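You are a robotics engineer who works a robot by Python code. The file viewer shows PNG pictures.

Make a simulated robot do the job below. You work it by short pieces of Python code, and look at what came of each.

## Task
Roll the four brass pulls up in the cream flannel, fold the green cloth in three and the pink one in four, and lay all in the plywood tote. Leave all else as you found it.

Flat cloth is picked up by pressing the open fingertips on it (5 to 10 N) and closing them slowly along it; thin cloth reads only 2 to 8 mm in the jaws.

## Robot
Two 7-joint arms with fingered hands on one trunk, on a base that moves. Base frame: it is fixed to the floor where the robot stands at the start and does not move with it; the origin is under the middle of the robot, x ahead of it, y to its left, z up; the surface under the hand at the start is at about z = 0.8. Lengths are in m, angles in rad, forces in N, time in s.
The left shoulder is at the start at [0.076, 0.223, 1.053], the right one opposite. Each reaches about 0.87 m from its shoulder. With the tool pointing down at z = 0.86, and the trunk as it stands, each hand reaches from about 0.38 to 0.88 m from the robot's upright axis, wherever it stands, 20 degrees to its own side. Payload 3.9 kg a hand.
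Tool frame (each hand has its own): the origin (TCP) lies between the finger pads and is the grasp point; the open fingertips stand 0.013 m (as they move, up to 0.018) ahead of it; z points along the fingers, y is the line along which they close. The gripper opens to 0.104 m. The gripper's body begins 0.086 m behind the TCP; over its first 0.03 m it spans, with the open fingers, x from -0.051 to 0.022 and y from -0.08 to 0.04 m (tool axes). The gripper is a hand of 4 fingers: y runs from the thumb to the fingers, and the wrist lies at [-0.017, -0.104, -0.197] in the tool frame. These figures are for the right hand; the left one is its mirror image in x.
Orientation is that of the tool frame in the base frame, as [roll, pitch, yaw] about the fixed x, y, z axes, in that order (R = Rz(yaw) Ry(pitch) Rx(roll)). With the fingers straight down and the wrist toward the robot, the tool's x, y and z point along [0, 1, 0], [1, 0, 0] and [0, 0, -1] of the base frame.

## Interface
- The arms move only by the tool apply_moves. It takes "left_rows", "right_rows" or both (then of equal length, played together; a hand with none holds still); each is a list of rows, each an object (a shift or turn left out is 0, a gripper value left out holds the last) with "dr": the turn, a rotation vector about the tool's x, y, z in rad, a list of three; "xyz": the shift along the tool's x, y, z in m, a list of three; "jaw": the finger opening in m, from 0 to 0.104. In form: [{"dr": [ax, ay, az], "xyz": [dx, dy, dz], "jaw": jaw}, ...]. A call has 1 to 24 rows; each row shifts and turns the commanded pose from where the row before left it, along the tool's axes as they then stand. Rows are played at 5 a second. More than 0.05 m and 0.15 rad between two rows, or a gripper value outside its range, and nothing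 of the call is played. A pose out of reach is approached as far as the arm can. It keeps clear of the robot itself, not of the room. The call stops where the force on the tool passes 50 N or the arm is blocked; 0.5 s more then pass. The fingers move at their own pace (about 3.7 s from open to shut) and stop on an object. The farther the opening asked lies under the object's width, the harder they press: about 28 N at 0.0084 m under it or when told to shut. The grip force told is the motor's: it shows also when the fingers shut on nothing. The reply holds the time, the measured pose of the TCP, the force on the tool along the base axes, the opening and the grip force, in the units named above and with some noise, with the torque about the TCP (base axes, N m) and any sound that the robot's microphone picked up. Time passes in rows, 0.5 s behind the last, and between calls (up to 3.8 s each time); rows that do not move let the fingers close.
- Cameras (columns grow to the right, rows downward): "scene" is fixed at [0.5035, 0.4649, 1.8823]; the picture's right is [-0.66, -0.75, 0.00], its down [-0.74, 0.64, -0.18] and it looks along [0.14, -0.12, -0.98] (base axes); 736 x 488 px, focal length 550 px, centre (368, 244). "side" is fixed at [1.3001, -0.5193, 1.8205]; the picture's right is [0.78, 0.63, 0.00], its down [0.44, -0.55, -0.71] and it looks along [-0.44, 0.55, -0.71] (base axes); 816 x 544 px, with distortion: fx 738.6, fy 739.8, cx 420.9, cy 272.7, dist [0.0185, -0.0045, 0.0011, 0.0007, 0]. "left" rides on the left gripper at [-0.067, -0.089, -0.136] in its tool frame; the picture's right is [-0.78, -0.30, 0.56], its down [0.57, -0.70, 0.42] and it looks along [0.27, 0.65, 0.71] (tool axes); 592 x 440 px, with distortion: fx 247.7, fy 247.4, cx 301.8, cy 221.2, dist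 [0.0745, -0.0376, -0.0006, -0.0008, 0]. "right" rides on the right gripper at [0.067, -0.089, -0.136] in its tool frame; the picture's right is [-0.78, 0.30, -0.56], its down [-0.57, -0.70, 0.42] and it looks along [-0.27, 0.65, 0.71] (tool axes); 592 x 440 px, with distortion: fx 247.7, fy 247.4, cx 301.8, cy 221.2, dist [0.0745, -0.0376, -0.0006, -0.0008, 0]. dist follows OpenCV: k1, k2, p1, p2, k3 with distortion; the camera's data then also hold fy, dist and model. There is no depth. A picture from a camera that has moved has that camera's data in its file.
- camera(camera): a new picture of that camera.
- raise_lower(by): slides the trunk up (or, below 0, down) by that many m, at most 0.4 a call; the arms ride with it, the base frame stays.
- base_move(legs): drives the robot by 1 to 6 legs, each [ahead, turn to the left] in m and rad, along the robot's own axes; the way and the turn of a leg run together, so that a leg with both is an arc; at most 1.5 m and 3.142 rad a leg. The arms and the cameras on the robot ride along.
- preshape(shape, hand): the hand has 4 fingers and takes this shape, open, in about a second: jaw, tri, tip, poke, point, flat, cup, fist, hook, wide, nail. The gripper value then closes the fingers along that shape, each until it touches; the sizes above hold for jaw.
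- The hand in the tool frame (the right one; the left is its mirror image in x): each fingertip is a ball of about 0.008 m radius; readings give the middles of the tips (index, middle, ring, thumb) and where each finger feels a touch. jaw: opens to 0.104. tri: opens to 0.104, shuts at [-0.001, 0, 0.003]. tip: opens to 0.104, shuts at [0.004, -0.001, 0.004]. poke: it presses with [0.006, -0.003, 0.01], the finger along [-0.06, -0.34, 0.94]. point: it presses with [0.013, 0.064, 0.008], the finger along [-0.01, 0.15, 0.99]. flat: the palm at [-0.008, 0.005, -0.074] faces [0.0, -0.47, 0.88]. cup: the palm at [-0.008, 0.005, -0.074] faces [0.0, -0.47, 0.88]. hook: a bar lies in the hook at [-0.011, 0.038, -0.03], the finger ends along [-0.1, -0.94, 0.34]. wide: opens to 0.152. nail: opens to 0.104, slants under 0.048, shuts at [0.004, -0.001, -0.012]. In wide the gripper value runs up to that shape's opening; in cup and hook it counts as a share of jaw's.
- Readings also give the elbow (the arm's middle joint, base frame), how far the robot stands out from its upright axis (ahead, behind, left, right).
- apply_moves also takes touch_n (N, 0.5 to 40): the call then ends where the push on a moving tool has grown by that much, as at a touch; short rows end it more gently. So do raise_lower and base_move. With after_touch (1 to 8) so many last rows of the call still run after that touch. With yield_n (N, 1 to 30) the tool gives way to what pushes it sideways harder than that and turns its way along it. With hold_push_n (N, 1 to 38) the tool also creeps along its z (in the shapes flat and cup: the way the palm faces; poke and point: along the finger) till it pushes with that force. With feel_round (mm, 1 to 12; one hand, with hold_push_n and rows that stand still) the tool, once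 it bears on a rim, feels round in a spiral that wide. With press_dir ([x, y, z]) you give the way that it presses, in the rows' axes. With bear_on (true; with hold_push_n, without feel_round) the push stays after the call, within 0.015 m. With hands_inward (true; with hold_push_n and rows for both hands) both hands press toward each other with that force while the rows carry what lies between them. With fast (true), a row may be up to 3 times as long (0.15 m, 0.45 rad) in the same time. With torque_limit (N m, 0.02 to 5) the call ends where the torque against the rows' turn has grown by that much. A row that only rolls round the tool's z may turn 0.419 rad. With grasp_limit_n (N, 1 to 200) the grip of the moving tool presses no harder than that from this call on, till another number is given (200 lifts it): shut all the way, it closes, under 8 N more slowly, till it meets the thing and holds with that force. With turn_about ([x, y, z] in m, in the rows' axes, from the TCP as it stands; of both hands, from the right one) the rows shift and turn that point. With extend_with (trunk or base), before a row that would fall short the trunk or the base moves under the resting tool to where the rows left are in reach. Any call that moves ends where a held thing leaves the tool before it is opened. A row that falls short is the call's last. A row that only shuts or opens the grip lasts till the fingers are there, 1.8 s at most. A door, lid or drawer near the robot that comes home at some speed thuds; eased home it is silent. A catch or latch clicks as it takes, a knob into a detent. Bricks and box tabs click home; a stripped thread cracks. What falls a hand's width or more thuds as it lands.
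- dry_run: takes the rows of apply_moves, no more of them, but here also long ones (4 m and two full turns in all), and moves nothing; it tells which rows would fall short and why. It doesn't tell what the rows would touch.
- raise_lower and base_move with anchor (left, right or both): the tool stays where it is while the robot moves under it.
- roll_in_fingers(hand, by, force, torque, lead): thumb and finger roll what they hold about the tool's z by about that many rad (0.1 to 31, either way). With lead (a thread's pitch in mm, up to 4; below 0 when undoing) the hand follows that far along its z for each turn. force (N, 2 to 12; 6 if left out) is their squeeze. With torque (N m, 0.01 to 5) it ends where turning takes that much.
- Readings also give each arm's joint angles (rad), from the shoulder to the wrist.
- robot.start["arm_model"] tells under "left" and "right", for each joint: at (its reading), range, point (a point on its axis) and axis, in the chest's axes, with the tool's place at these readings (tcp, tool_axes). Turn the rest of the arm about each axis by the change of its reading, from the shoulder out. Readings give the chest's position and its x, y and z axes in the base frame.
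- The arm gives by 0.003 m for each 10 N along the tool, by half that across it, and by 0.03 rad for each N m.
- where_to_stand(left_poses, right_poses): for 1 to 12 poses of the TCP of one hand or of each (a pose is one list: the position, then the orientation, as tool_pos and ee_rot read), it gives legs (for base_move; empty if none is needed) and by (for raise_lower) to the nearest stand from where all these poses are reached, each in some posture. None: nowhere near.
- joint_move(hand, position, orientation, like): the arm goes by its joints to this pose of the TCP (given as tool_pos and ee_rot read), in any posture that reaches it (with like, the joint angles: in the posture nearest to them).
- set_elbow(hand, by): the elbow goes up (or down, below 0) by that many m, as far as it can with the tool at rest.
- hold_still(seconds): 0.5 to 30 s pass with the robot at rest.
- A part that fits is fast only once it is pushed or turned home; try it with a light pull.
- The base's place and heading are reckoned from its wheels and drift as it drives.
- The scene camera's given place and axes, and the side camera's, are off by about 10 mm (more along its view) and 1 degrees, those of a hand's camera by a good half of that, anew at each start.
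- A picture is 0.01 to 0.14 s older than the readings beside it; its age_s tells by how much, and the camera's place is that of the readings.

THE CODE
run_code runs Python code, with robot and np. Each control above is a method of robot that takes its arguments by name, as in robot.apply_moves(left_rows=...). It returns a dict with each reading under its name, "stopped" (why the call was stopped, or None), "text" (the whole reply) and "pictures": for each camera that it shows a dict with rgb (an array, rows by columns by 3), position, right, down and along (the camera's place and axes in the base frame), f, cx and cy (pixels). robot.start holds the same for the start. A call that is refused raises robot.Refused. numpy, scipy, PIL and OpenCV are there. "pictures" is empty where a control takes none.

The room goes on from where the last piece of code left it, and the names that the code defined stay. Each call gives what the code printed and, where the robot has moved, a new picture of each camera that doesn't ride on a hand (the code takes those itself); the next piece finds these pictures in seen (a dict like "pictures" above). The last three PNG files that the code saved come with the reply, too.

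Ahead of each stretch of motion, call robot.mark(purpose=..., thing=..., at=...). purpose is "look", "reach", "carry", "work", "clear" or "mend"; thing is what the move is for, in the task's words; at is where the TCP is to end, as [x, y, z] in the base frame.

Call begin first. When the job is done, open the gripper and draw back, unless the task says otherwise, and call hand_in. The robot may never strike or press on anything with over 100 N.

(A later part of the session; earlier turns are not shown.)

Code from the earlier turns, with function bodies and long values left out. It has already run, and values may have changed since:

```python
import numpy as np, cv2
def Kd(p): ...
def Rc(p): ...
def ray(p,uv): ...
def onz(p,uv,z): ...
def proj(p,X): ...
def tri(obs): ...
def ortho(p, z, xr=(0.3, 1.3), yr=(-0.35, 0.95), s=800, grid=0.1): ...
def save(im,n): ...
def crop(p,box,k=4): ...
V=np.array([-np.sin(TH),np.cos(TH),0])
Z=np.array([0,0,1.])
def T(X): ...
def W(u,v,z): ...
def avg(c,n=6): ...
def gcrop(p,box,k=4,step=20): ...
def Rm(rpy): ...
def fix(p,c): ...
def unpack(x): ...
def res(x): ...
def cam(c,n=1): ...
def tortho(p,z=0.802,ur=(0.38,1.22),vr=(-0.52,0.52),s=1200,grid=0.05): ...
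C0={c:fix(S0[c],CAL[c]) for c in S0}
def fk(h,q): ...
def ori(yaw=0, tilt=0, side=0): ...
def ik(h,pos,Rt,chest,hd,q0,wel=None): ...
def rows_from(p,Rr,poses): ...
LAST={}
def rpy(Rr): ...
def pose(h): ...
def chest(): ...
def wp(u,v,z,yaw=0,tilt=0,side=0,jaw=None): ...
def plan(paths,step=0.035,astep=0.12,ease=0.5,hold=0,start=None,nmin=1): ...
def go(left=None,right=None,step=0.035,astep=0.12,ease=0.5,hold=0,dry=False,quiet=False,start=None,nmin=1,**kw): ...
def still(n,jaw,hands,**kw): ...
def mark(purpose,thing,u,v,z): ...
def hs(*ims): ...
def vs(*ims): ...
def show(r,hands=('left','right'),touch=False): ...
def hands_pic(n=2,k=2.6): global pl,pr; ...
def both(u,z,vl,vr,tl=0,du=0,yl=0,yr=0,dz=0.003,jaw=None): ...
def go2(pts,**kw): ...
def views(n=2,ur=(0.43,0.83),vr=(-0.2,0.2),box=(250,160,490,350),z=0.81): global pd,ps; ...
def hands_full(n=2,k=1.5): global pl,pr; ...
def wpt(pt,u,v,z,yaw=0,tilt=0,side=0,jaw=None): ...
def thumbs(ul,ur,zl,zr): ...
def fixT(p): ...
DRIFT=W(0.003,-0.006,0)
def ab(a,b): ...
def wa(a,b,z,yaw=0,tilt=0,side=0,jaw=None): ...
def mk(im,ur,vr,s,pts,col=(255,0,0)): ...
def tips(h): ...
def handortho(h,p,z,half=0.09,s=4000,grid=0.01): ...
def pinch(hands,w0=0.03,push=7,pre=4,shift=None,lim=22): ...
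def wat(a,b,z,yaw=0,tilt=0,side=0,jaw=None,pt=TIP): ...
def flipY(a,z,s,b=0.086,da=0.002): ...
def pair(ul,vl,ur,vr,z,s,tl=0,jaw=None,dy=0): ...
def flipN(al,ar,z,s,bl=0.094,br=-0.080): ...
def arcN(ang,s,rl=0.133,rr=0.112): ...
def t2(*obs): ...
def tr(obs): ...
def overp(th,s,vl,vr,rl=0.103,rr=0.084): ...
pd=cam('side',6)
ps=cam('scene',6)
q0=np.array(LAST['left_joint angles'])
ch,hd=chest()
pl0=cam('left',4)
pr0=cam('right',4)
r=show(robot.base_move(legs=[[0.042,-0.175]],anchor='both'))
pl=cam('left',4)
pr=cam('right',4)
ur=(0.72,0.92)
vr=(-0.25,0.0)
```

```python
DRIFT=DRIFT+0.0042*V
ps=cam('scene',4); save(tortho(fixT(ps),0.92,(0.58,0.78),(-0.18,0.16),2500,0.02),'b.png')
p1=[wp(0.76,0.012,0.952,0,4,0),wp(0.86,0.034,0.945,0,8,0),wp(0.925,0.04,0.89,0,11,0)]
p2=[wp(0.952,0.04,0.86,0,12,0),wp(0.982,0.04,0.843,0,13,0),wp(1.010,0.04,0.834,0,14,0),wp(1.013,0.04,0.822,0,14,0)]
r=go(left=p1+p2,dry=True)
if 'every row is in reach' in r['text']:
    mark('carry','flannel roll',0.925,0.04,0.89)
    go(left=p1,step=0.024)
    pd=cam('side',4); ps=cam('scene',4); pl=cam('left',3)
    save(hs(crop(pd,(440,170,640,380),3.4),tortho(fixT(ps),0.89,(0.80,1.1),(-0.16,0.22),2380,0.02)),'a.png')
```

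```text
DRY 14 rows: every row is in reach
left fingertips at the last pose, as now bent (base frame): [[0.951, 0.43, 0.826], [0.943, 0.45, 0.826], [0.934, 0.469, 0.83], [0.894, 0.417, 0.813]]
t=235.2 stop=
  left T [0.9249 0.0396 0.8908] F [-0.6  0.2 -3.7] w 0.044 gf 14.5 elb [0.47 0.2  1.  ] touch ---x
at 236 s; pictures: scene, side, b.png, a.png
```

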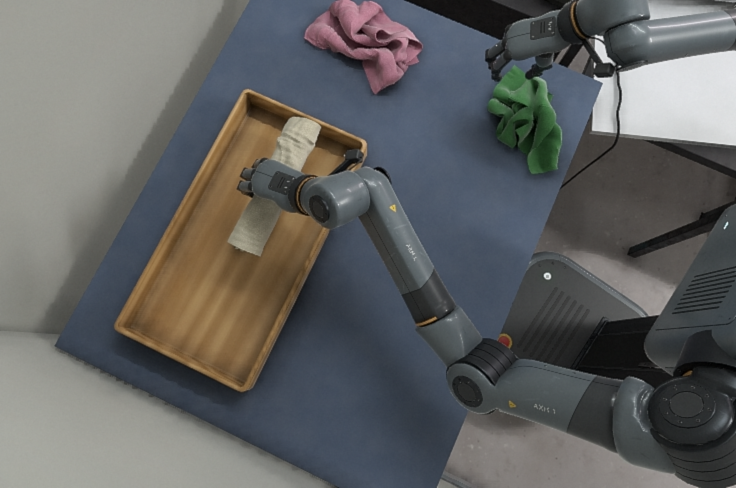

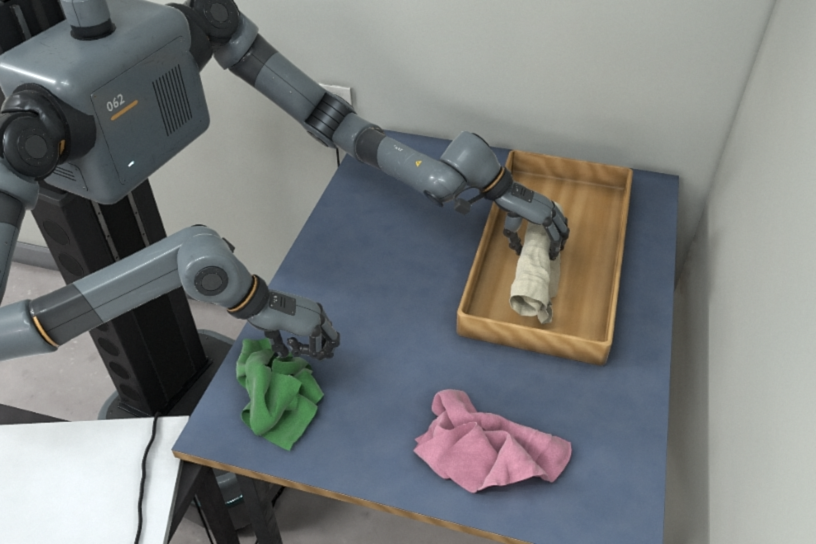

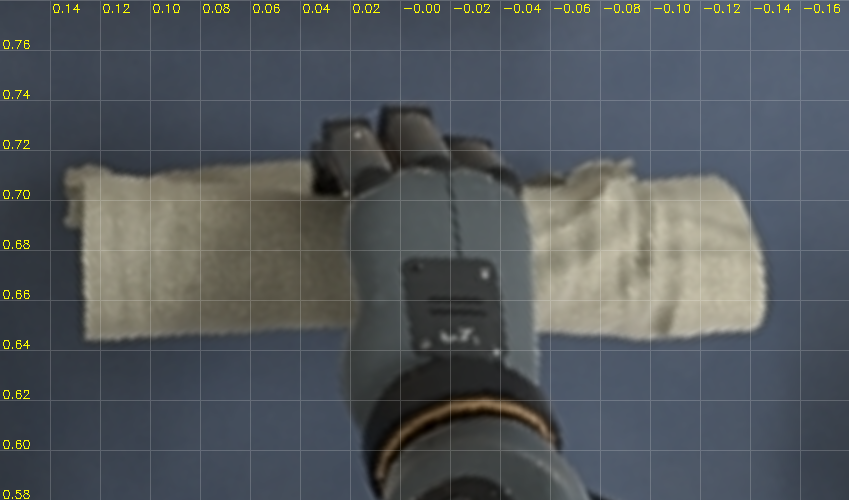

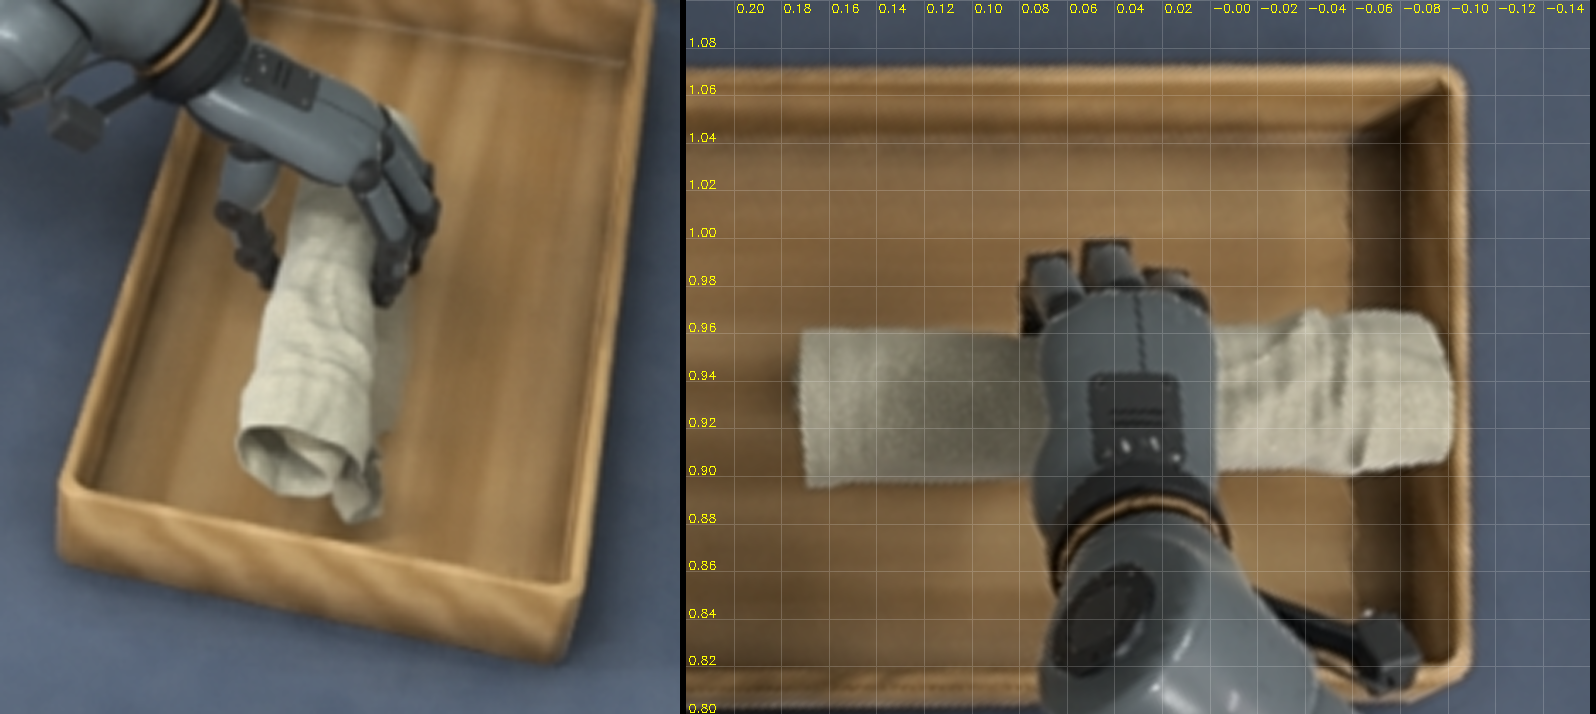

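```python
mark('carry','flannel roll',1.006,0.041,0.827)
go(left=[wp(0.946,0.041,0.861,0,11,0),wp(0.975,0.041,0.845,0,11,0),wp(1.003,0.041,0.836,0,11,0)],step=0.012)
r=go(left=[wp(1.006,0.041,0.820,0,11,0)],step=0.003,ease=0,touch_n=3.0)
pd=cam('side',4); ps=cam('scene',4); pl=cam('left',3)
save(hs(crop(pd,(490,190,640,360),4.2),tortho(fixT(ps),0.83,(0.80,1.1),(-0.16,0.22),2380,0.02)),'a.png'); save(crop(pl,(100,40,592,440),2),'b.png'); print(tips('left'))
```

```text
t=238.8 stop=
  left T [1.0027 0.0411 0.8363] F [-0.8  0.3 -2.4] w 0.044 gf 13.8 elb [0.52 0.12 1.07] touch ---x
t=240.7 stop=
  left T [1.0065 0.0413 0.8215] F [-0.3  0.7 -0.4] w 0.044 gf 13.6 elb [0.53 0.1  1.09] touch ---x
[[1.0375 0.0316 0.8235]
 [1.0374 0.0527 0.823 ]
 [1.0372 0.0741 0.8279]
 [0.9783 0.041  0.8124]]
at 241 s; pictures: scene, side, a.png, b.png
```

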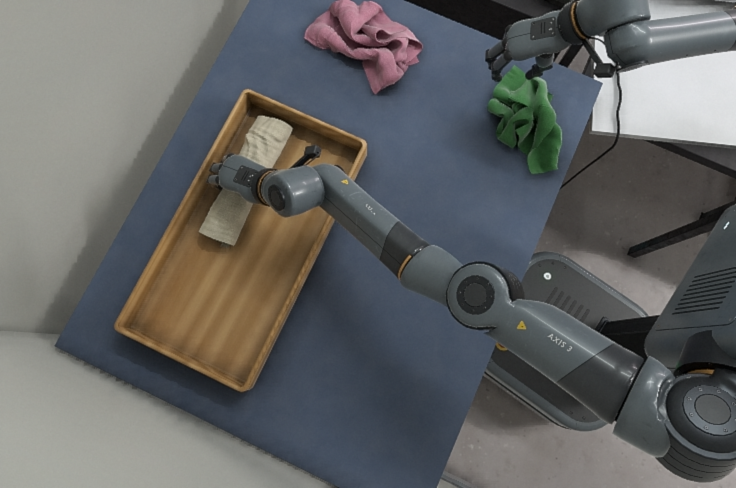

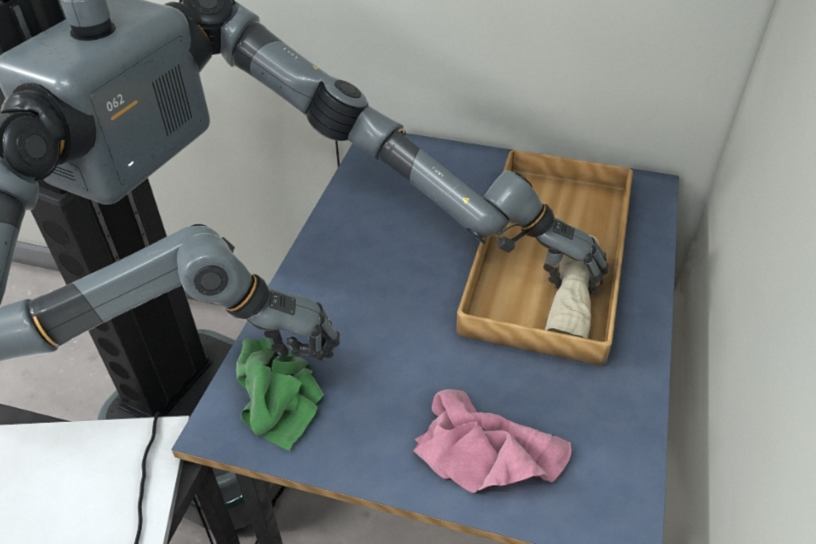

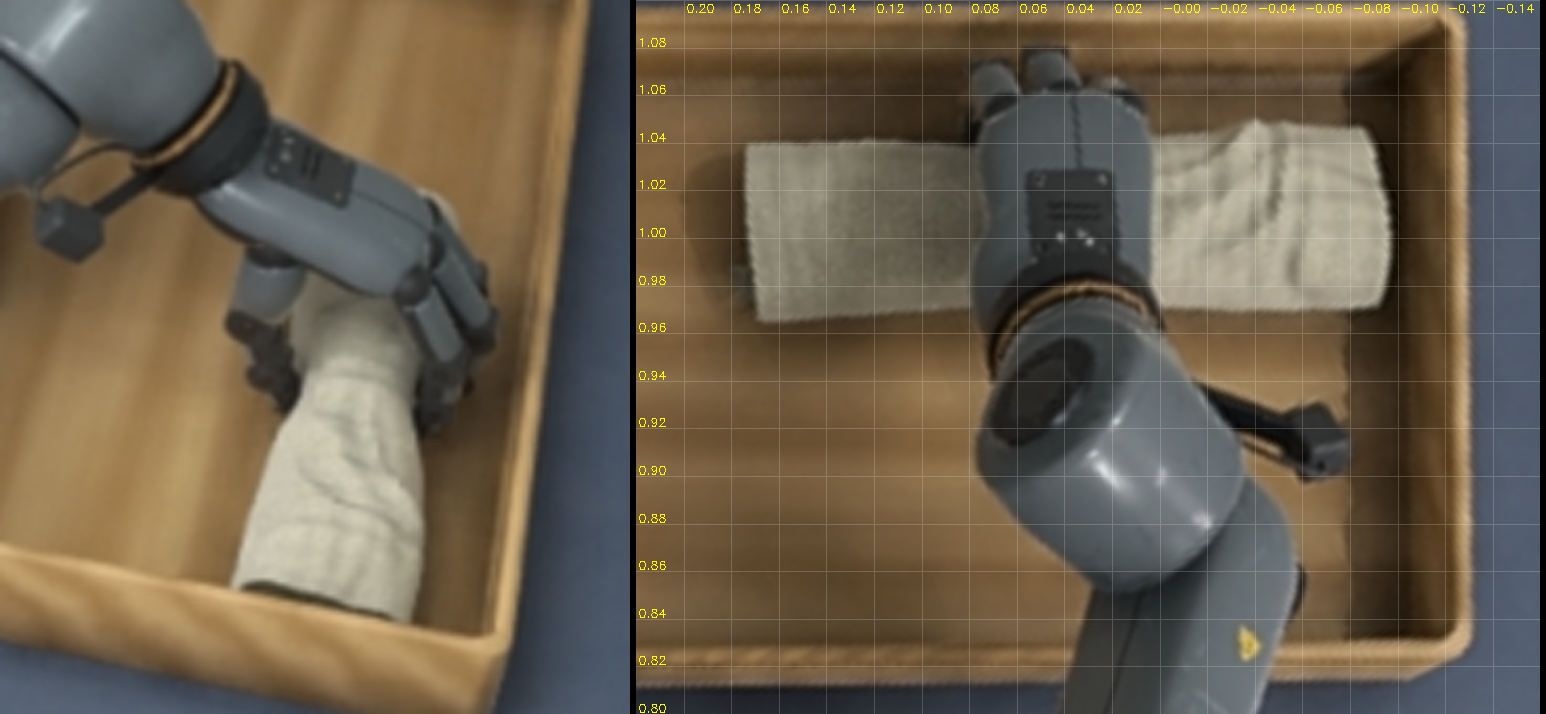

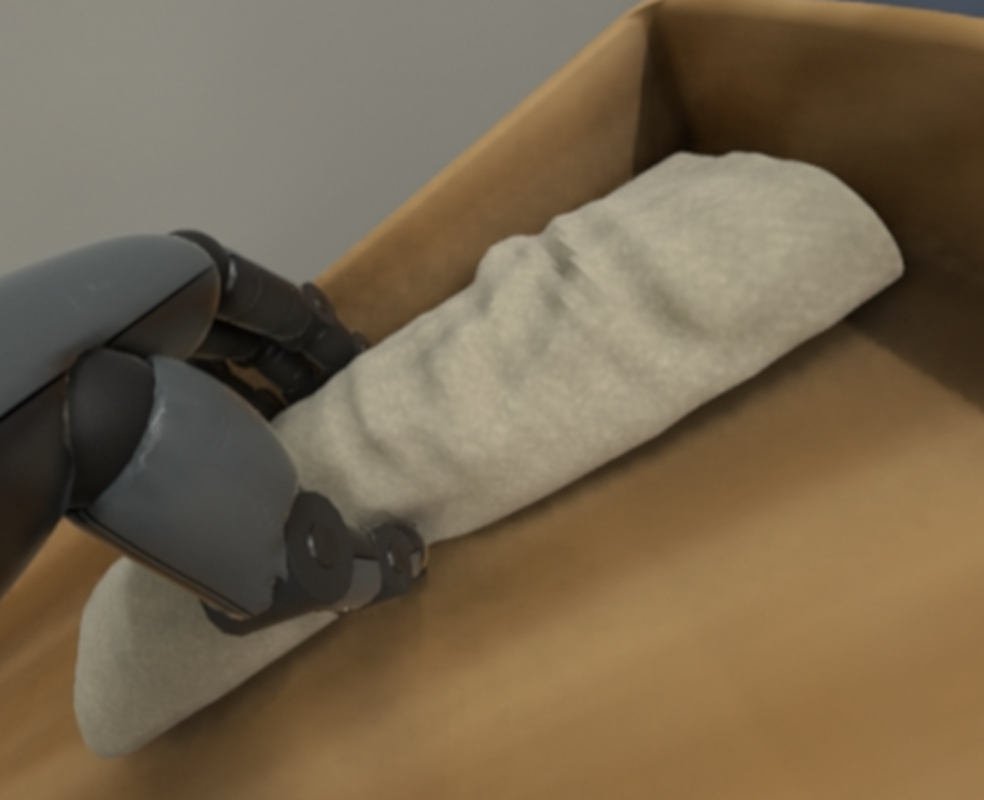

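```python
mark('clear','flannel roll',0.90,0.02,0.93)
p_=[wp(1.004,0.041,0.8225,0,11,0),wp(1.001,0.041,0.8235,0,11,0),wp(0.999,0.041,0.8245,0,11,0)]
rows=rows_from(*pose('left'),[(p_[0][0],p_[0][1],0.050),(p_[1][0],p_[1][1],0.058),(p_[2][0],p_[2][1],0.068),(p_[2][0],p_[2][1],0.072)])
show(robot.apply_moves(left_rows=rows),('left',))
go(left=[wp(0.997,0.041,0.85,0,11,0,0.076),wp(0.985,0.04,0.895,0,10,0),wp(0.90,0.02,0.93,-8,8,0)],step=[0.012,0.02,0.035])
pd=cam('side',4); ps=cam('scene',4); pl=cam('left',3)
save(hs(crop(pd,(490,190,640,360),4.2),tortho(fixT(ps),0.83,(0.80,1.1),(-0.16,0.22),2380,0.02)),'a.png'); save(crop(pl,(100,40,592,440),2),'b.png')
```

```text
t=241.9 stop=
  left T [0.9984 0.0421 0.8231] F [-0.3  0.5 -0.2] w 0.0718 gf 0.0 elb [0.53 0.14 1.07] touch None
t=244.3 stop=
  left T [0.8999 0.019  0.9298] F [-0.3  0.2 -0.3] w 0.0759 gf 0.1 elb [0.49 0.26 1.05] touch None
at 244 s; pictures: scene, side, a.png, b.png
```

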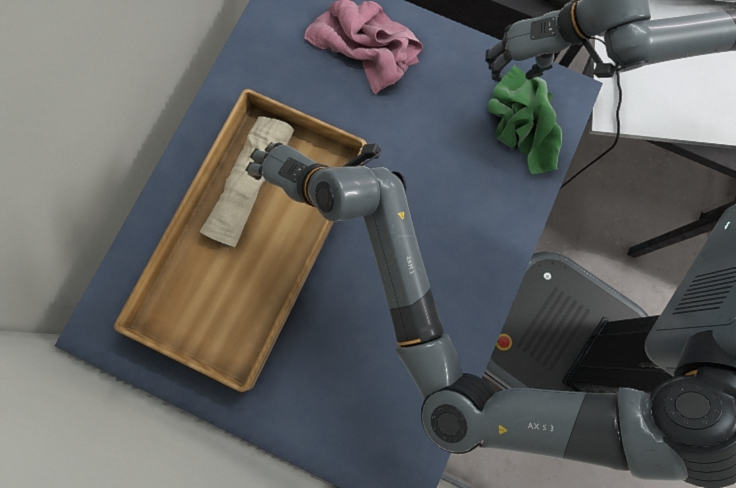

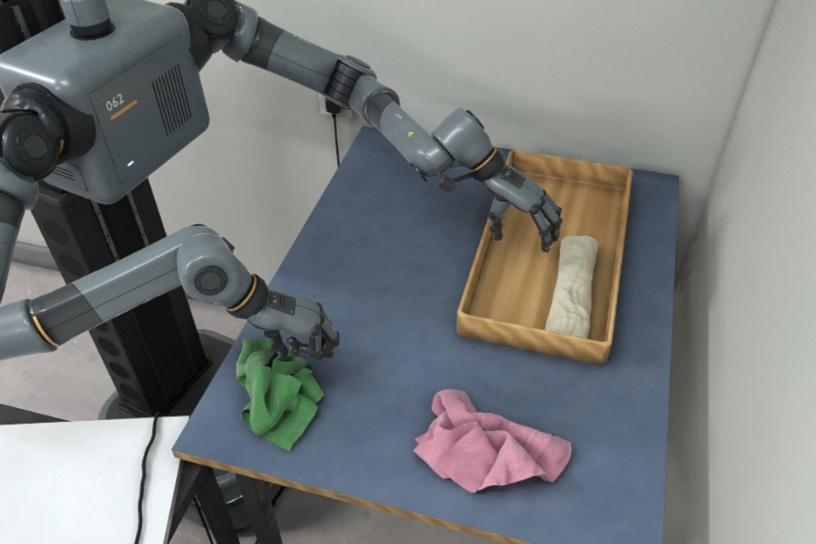

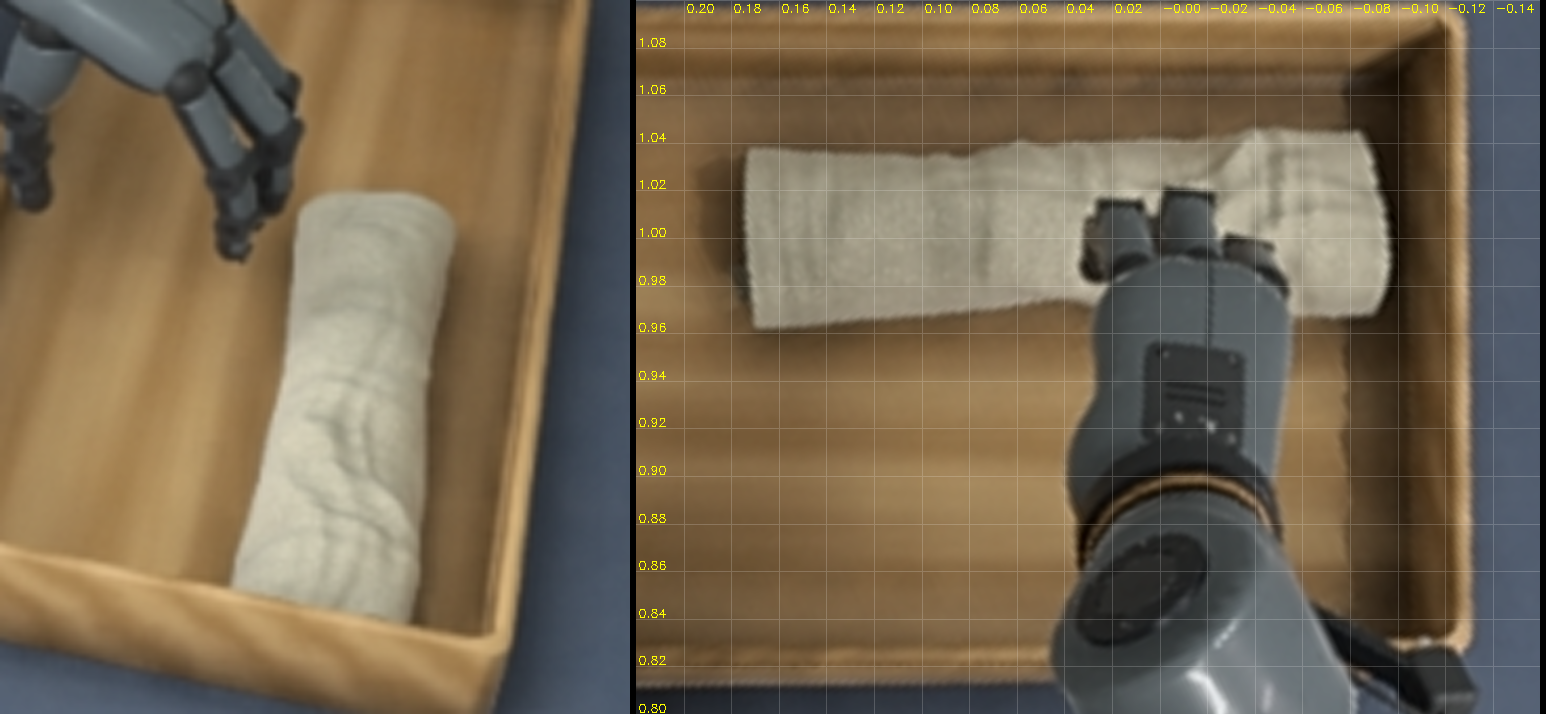

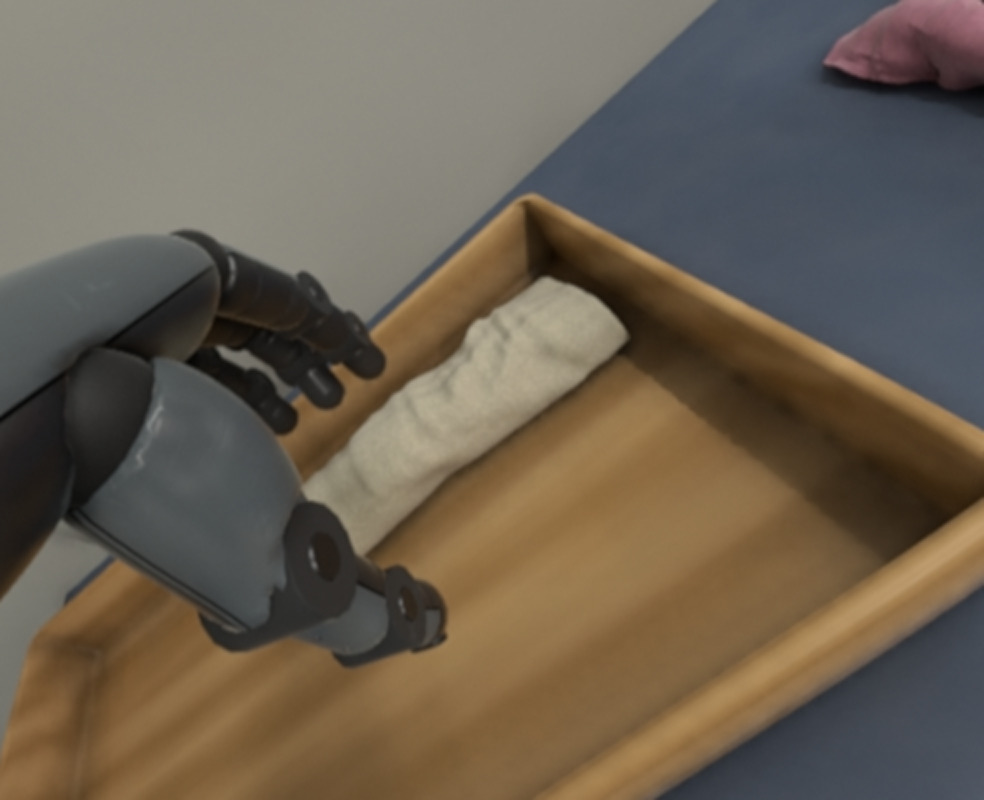

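```python
pd=cam('side',10); ps=cam('scene',10); pr=cam('right',8); pl=cam('left',4)
save(gcrop(pr,(0,250,330,440),5),'a.png')
save(hs(gcrop(C0['scene'],(475,55,575,185),7),gcrop(pd,(225,325,340,460),6.74)),'b.png')
save(hs(C0['right']['rgb'],C0['left']['rgb'],pl['rgb']),'c.png')
```

```text
at 244 s; pictures: a.png, b.png, c.png
```

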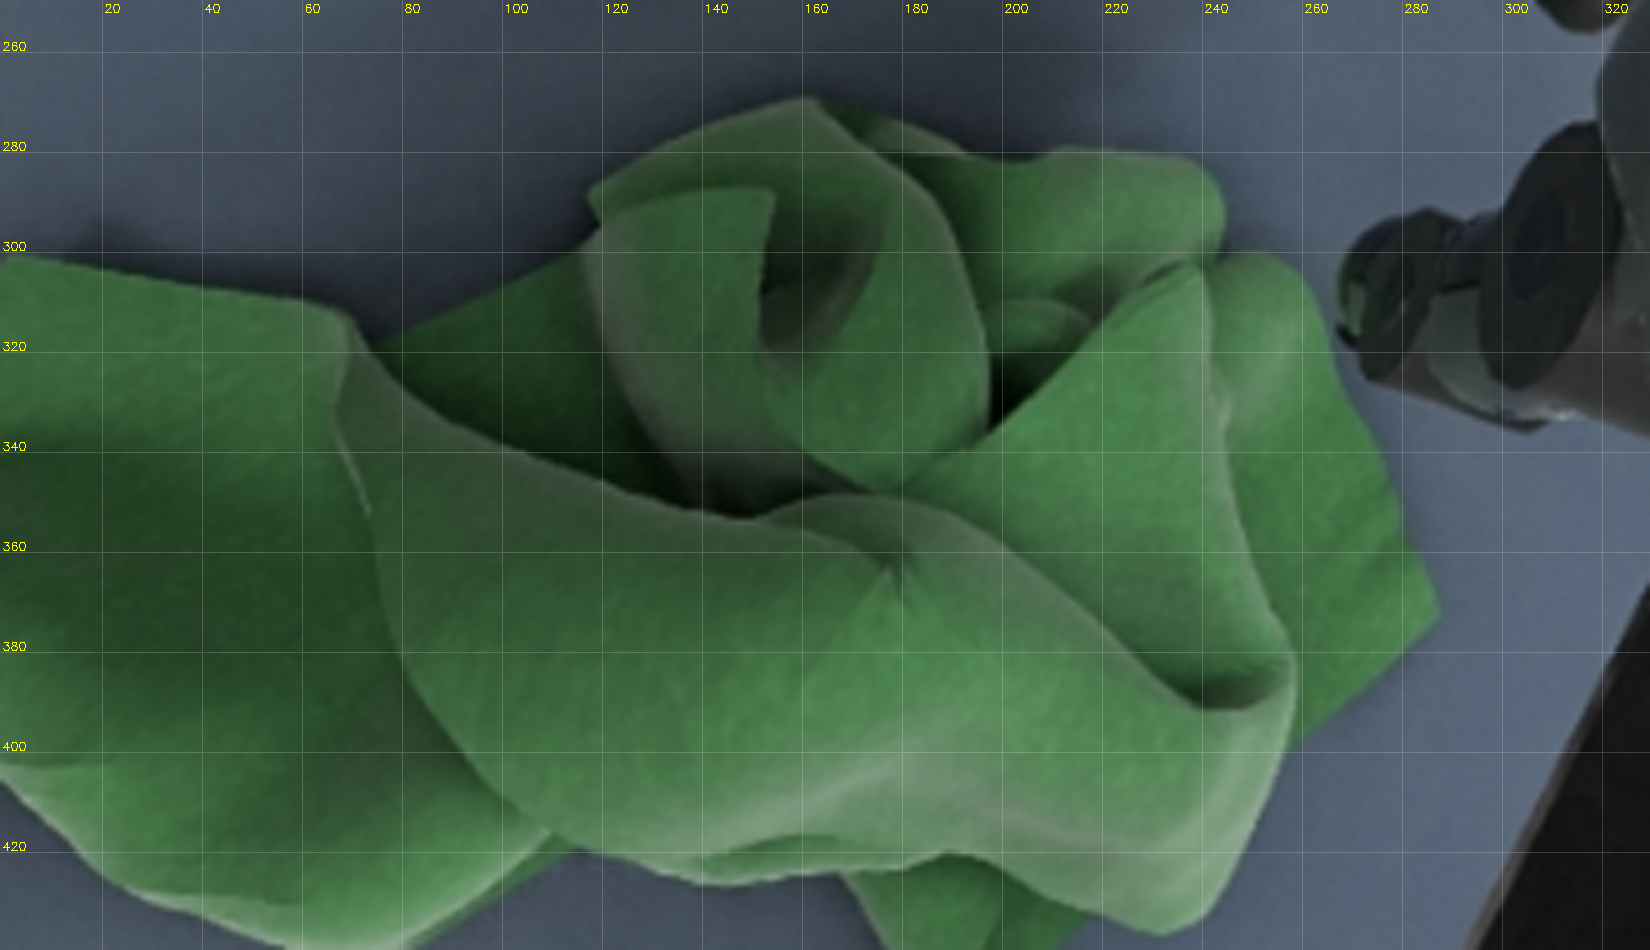

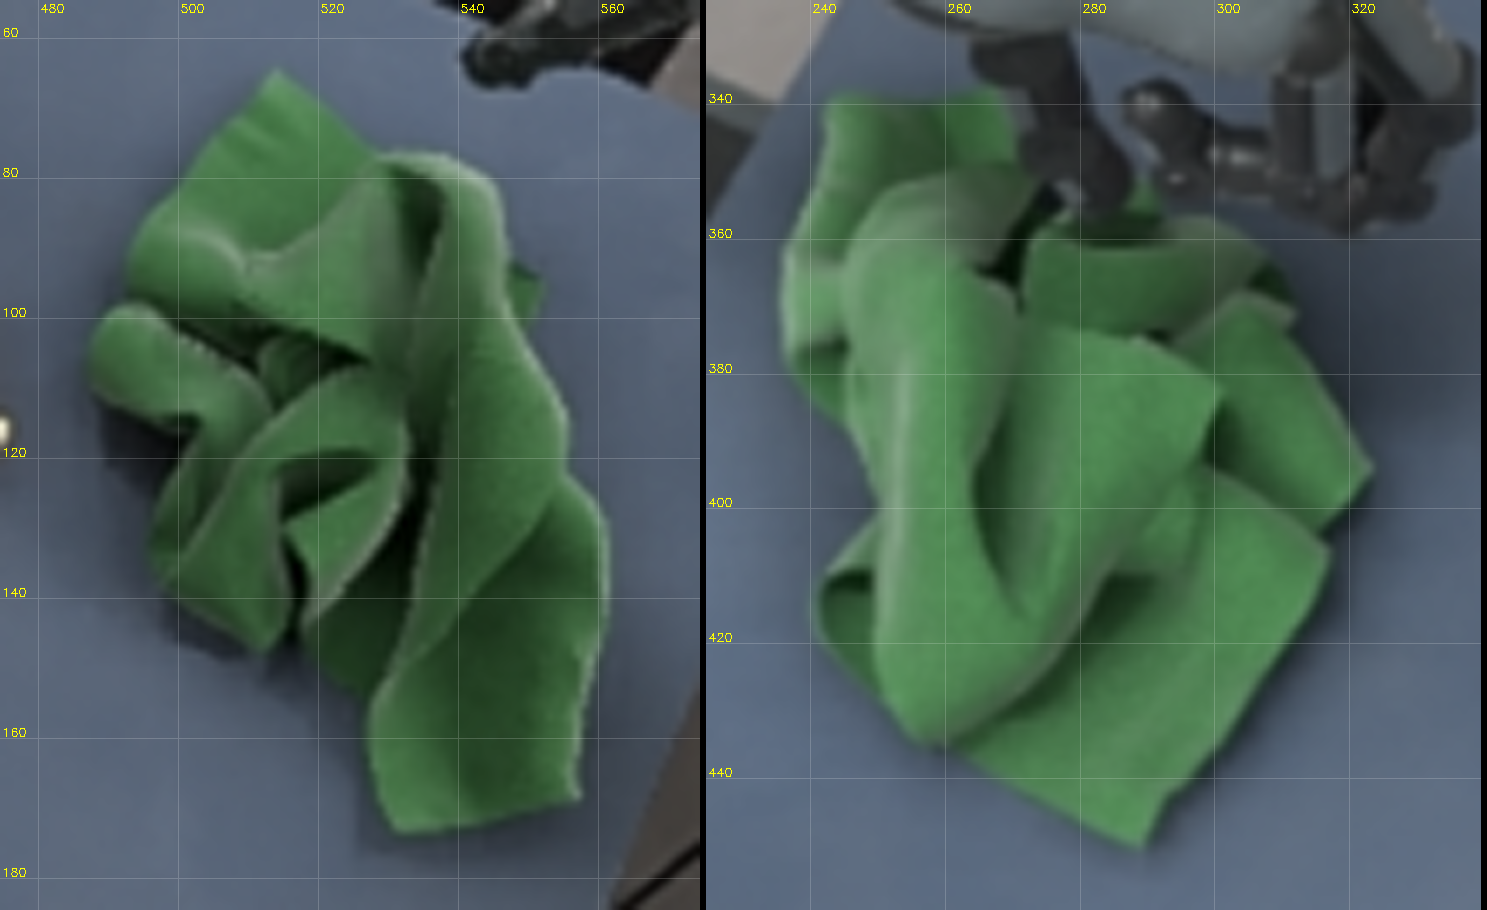

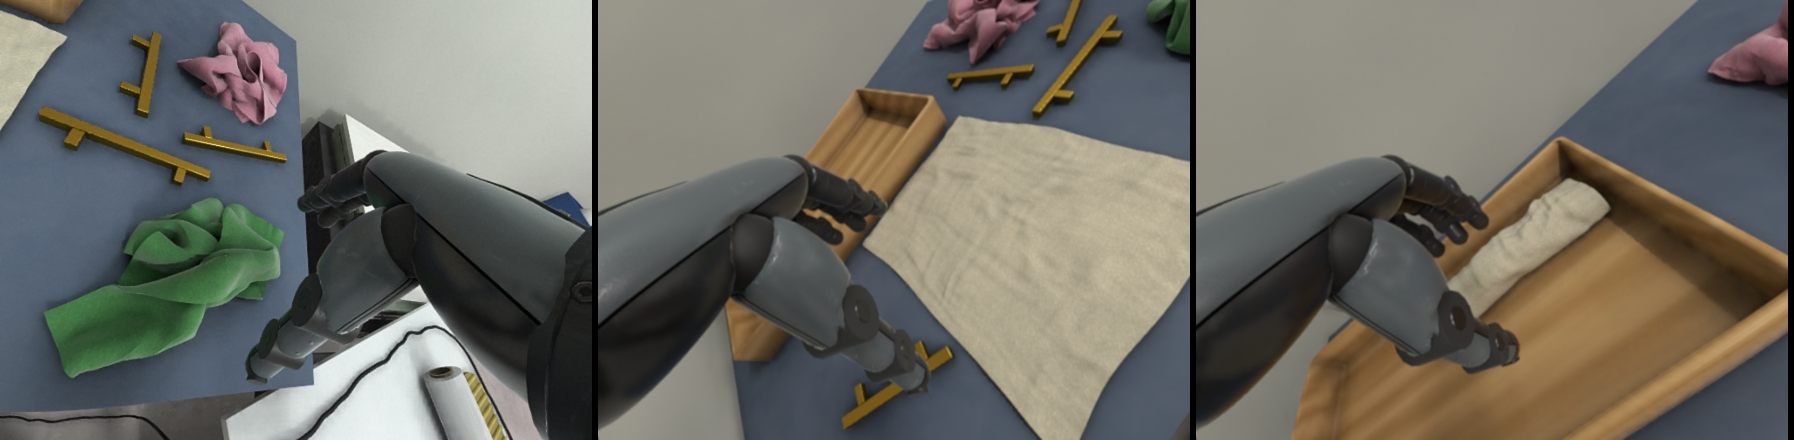

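```python
S0=fixT(C0['scene']); D0=fixT(pd)
def t3(name,*obs):
    X,e=tri(list(obs)); print(name,T(X),np.round(e,4)); return T(X)
t3('C4 tip',(S0,(514.7,129.5)),(pr,(154,287)))
t3('curl bend',(S0,(518,144)),(pr,(117,298)))
t3('curl bend',(S0,(518,144)),(D0,(290,351)))
t3('outer a',(S0,(512,148)),(pr,(117,288)))
t3('outer b',(S0,(497,137)),(pr,(161,269)))
t3('C2',(S0,(514,64.3)),(pr,(287.5,372)))
t3('C2',(S0,(514,64.3)),(D0,(289,450.5)))
t3('peak',(S0,(508,98)),(pr,(239,302)))
t3('peak',(D0,(301,382)),(pr,(239,302)))
t3('C1',(S0,(531,173.3)),(D0,(267,338)))
ur=(0.50,0.66);vr=(-0.44,-0.22)
save(vs(hs(tortho(S0,0.85,ur,vr,3500,0.01),tortho(pr,0.85,ur,vr,3500,0.01)),hs(tortho(S0,0.803,ur,vr,3500,0.01),tortho(pr,0.803,ur,vr,3500,0.01))),'a.png')
```

```text
C4 tip [ 0.5721 -0.2751  0.8392] [0.0003 0.0003]
curl bend [ 0.5527 -0.2629  0.8125] [0.001 0.001]
curl bend [ 0.5549 -0.2558  0.8251] [0.002 0.002]
outer a [ 0.559  -0.2543  0.8023] [0.0005 0.0005]
outer b [ 0.5946 -0.2613  0.8046] [0.0008 0.0008]
C2 [ 0.6262 -0.4267  0.8032] [0.0008 0.0008]
C2 [ 0.6259 -0.426   0.8029] [0.0001 0.0001]
peak [ 0.6115 -0.3283  0.8479] [0.0027 0.0027]
peak [ 0.6118 -0.3298  0.8522] [0.0001 0.0001]
C1 [ 0.4995 -0.2226  0.8024] [0.004 0.004]
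at 244 s; pictures: a.png
```

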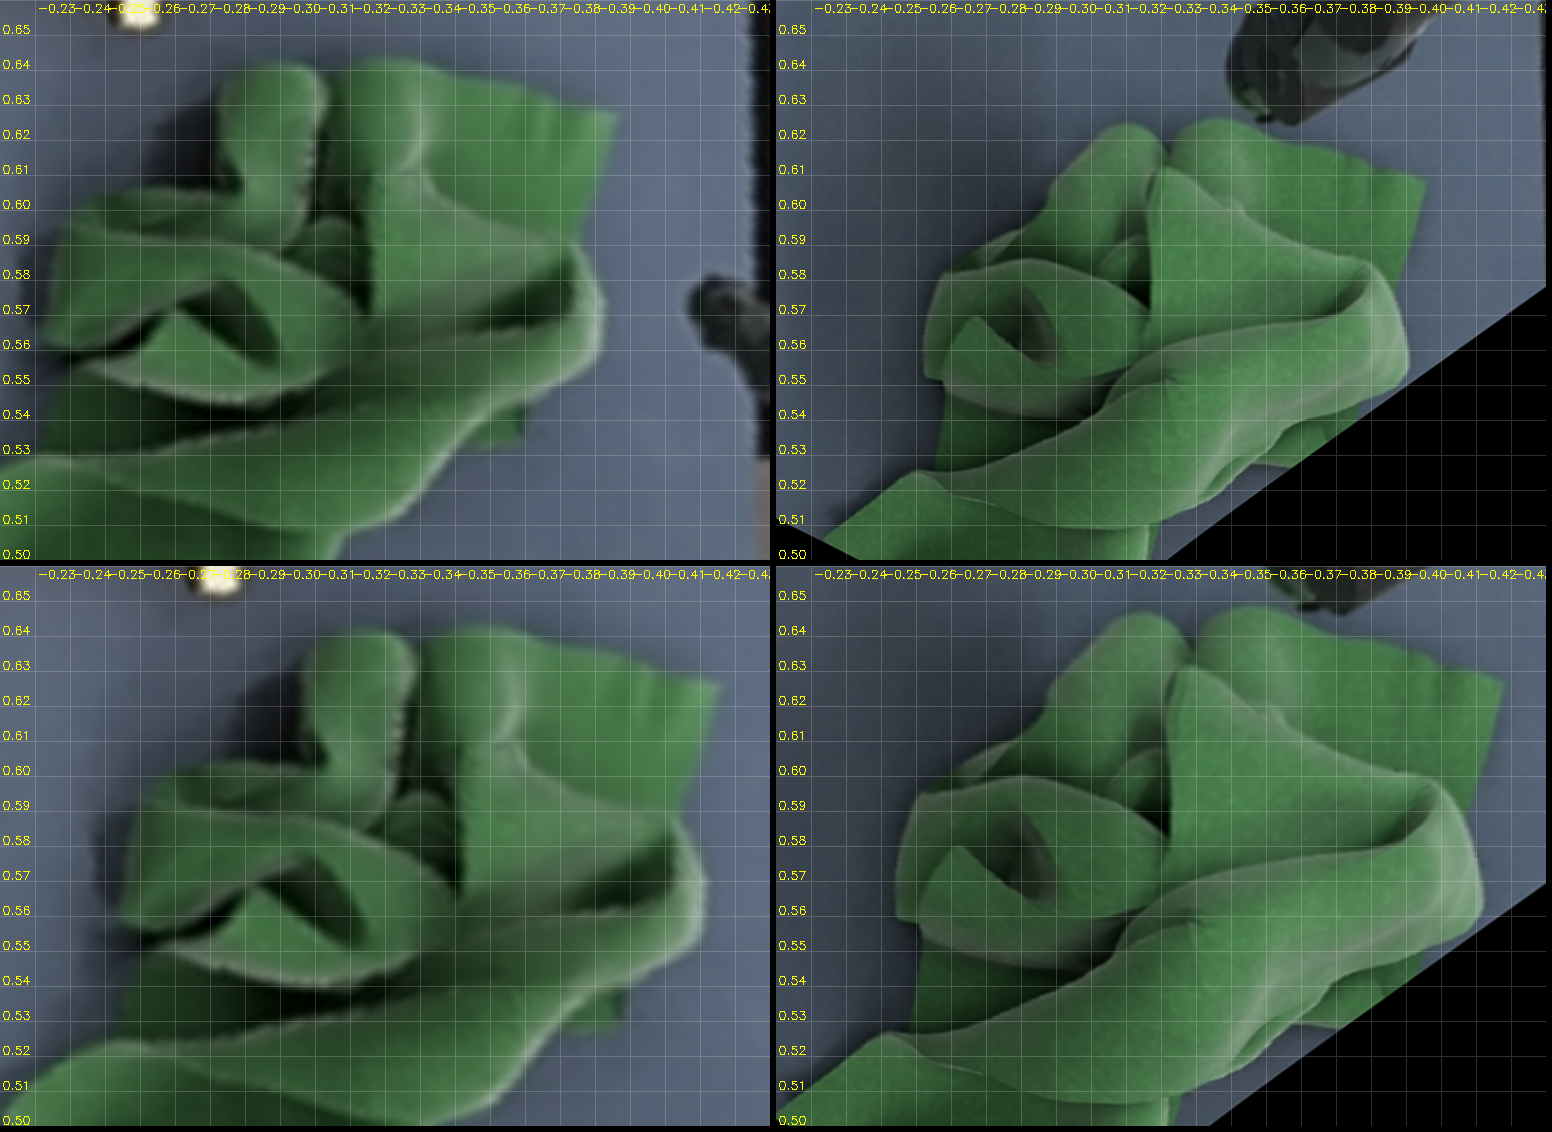

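```python
mark('reach','green cloth: two corners',0.619,-0.398,0.845)
show(robot.preshape(shape='tip',hand='left'),('left',))
pth=[(wp(0.74,-0.08,0.945,-40,4,0,0.03),wp(0.62,-0.385,0.91,55,1.5,0,0.028)),(wp(0.585,-0.195,0.915,-70,0,0,0.03),wp(0.619,-0.398,0.845,77,1.5,0,0.028))]
r=go2(pth,dry=True)
if 'every row is in reach' in r['text']:
    go2(pth,step=0.03)
    print(tips('left'),tips('right'))
    save(hands_full(6,1.6),'a.png')
    save(handortho('right',pr,0.803,0.06,6000),'b.png')
```

```text
t=245.2 stop=
  left T [0.8998 0.0187 0.93  ] F [-0.3  0.2 -0.3] w 0.0958 gf 0.2 elb [0.49 0.26 1.05] touch None
DRY 13 rows: every row is in reach
left fingertips at the last pose, as now bent (base frame): [[0.645, -0.005, 0.913], [0.621, 0.056, 0.96], [0.632, 0.071, 0.966], [0.574, 0.09, 0.915]]
right fingertips at the last pose, as now bent (base frame): [[0.711, -0.103, 0.842], [0.731, -0.099, 0.843], [0.755, -0.132, 0.899], [0.729, -0.157, 0.842]]
t=248.8 stop=
  left T [ 0.5851 -0.1954  0.9166] F [ 0.2 -0.1 -0.1] w 0.0311 gf 0.0 elb [0.48 0.24 1.03] touch None
  right T [ 0.6191 -0.3979  0.8453] F [-0.6  0.2 -0.2] w 0.0289 gf 0.1 elb [ 0.26 -0.52  1.06] touch None
[[ 0.5848 -0.2192  0.9127]
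 [ 0.5942 -0.1883  0.9625]
 [ 0.6111 -0.1789  0.9707]
 [ 0.5768 -0.1731  0.9133]] [[ 0.6153 -0.3748  0.8422]
 [ 0.6347 -0.3787  0.8418]
 [ 0.6464 -0.413   0.8992]
 [ 0.6136 -0.4199  0.8407]]
at 249 s; pictures: scene, side, a.png, b.png
```

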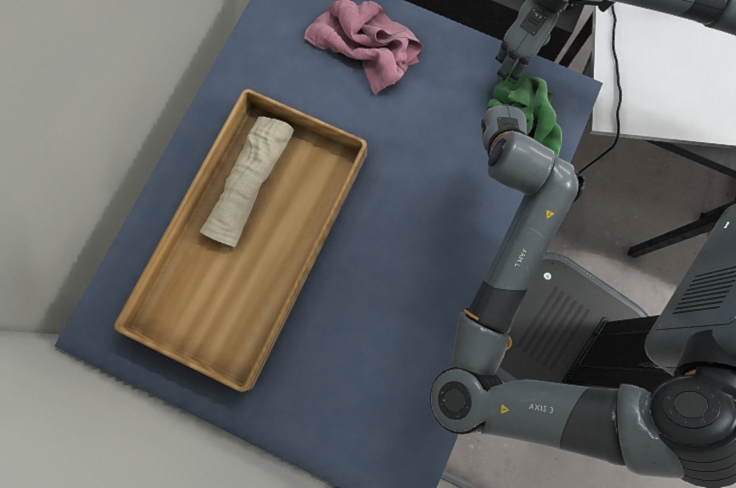

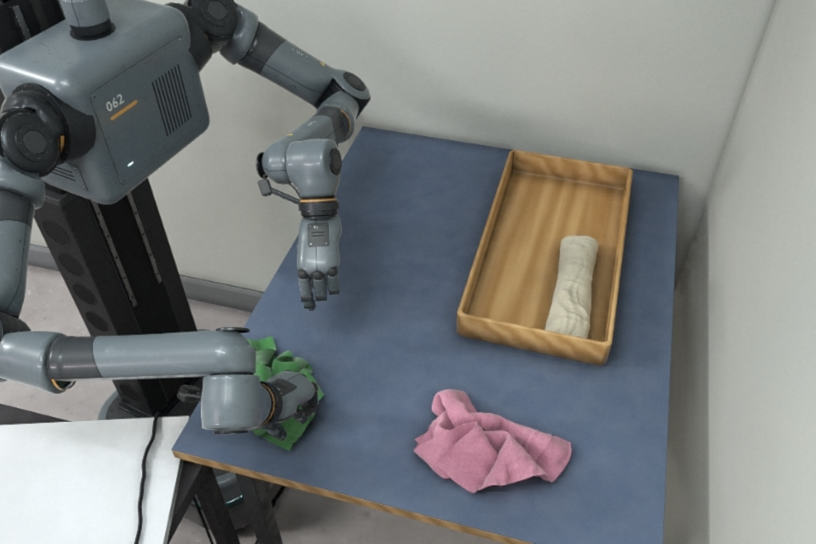

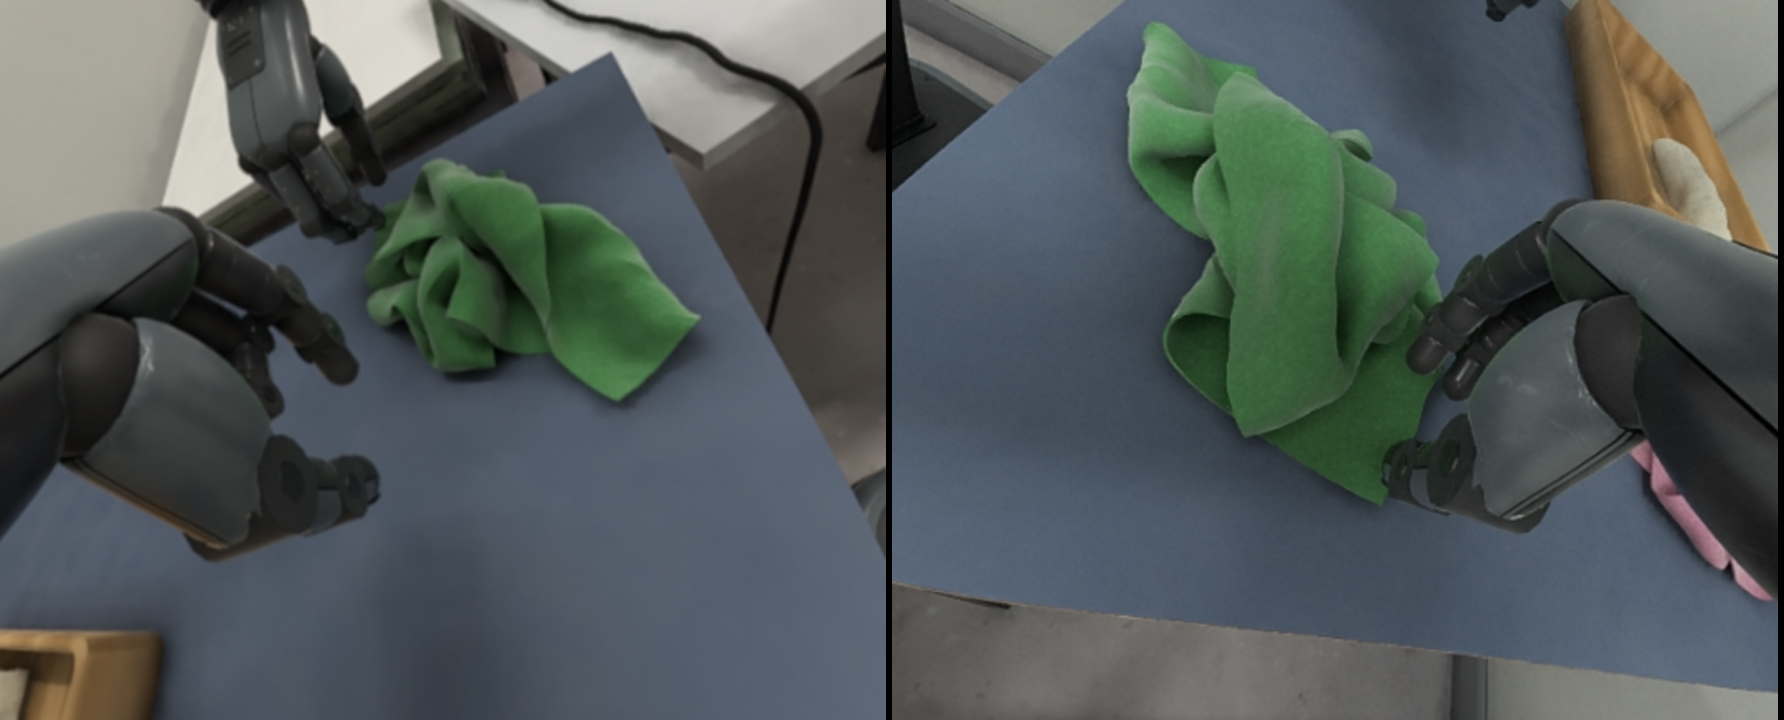

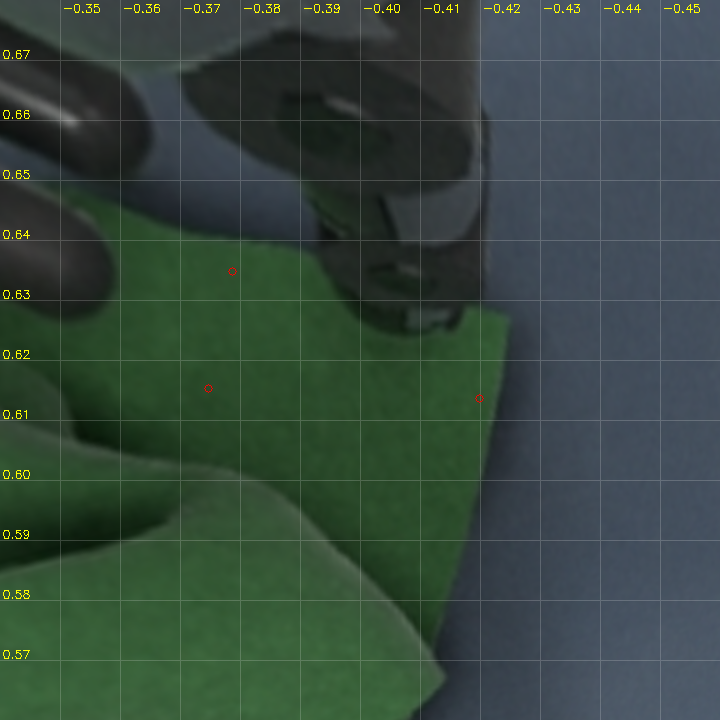

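```python
pl=cam('left',10); pr=cam('right',10)
def enh(im,g=0.7):
    x=(im/255.)**g; return (255*x).astype(np.uint8)
save(enh(gcrop(pl,(290,115,500,275),7)),'a.png')
save(enh(gcrop(pr,(110,40,330,330),4.2)),'b.png')
```

```text
at 249 s; pictures: a.png, b.png
```

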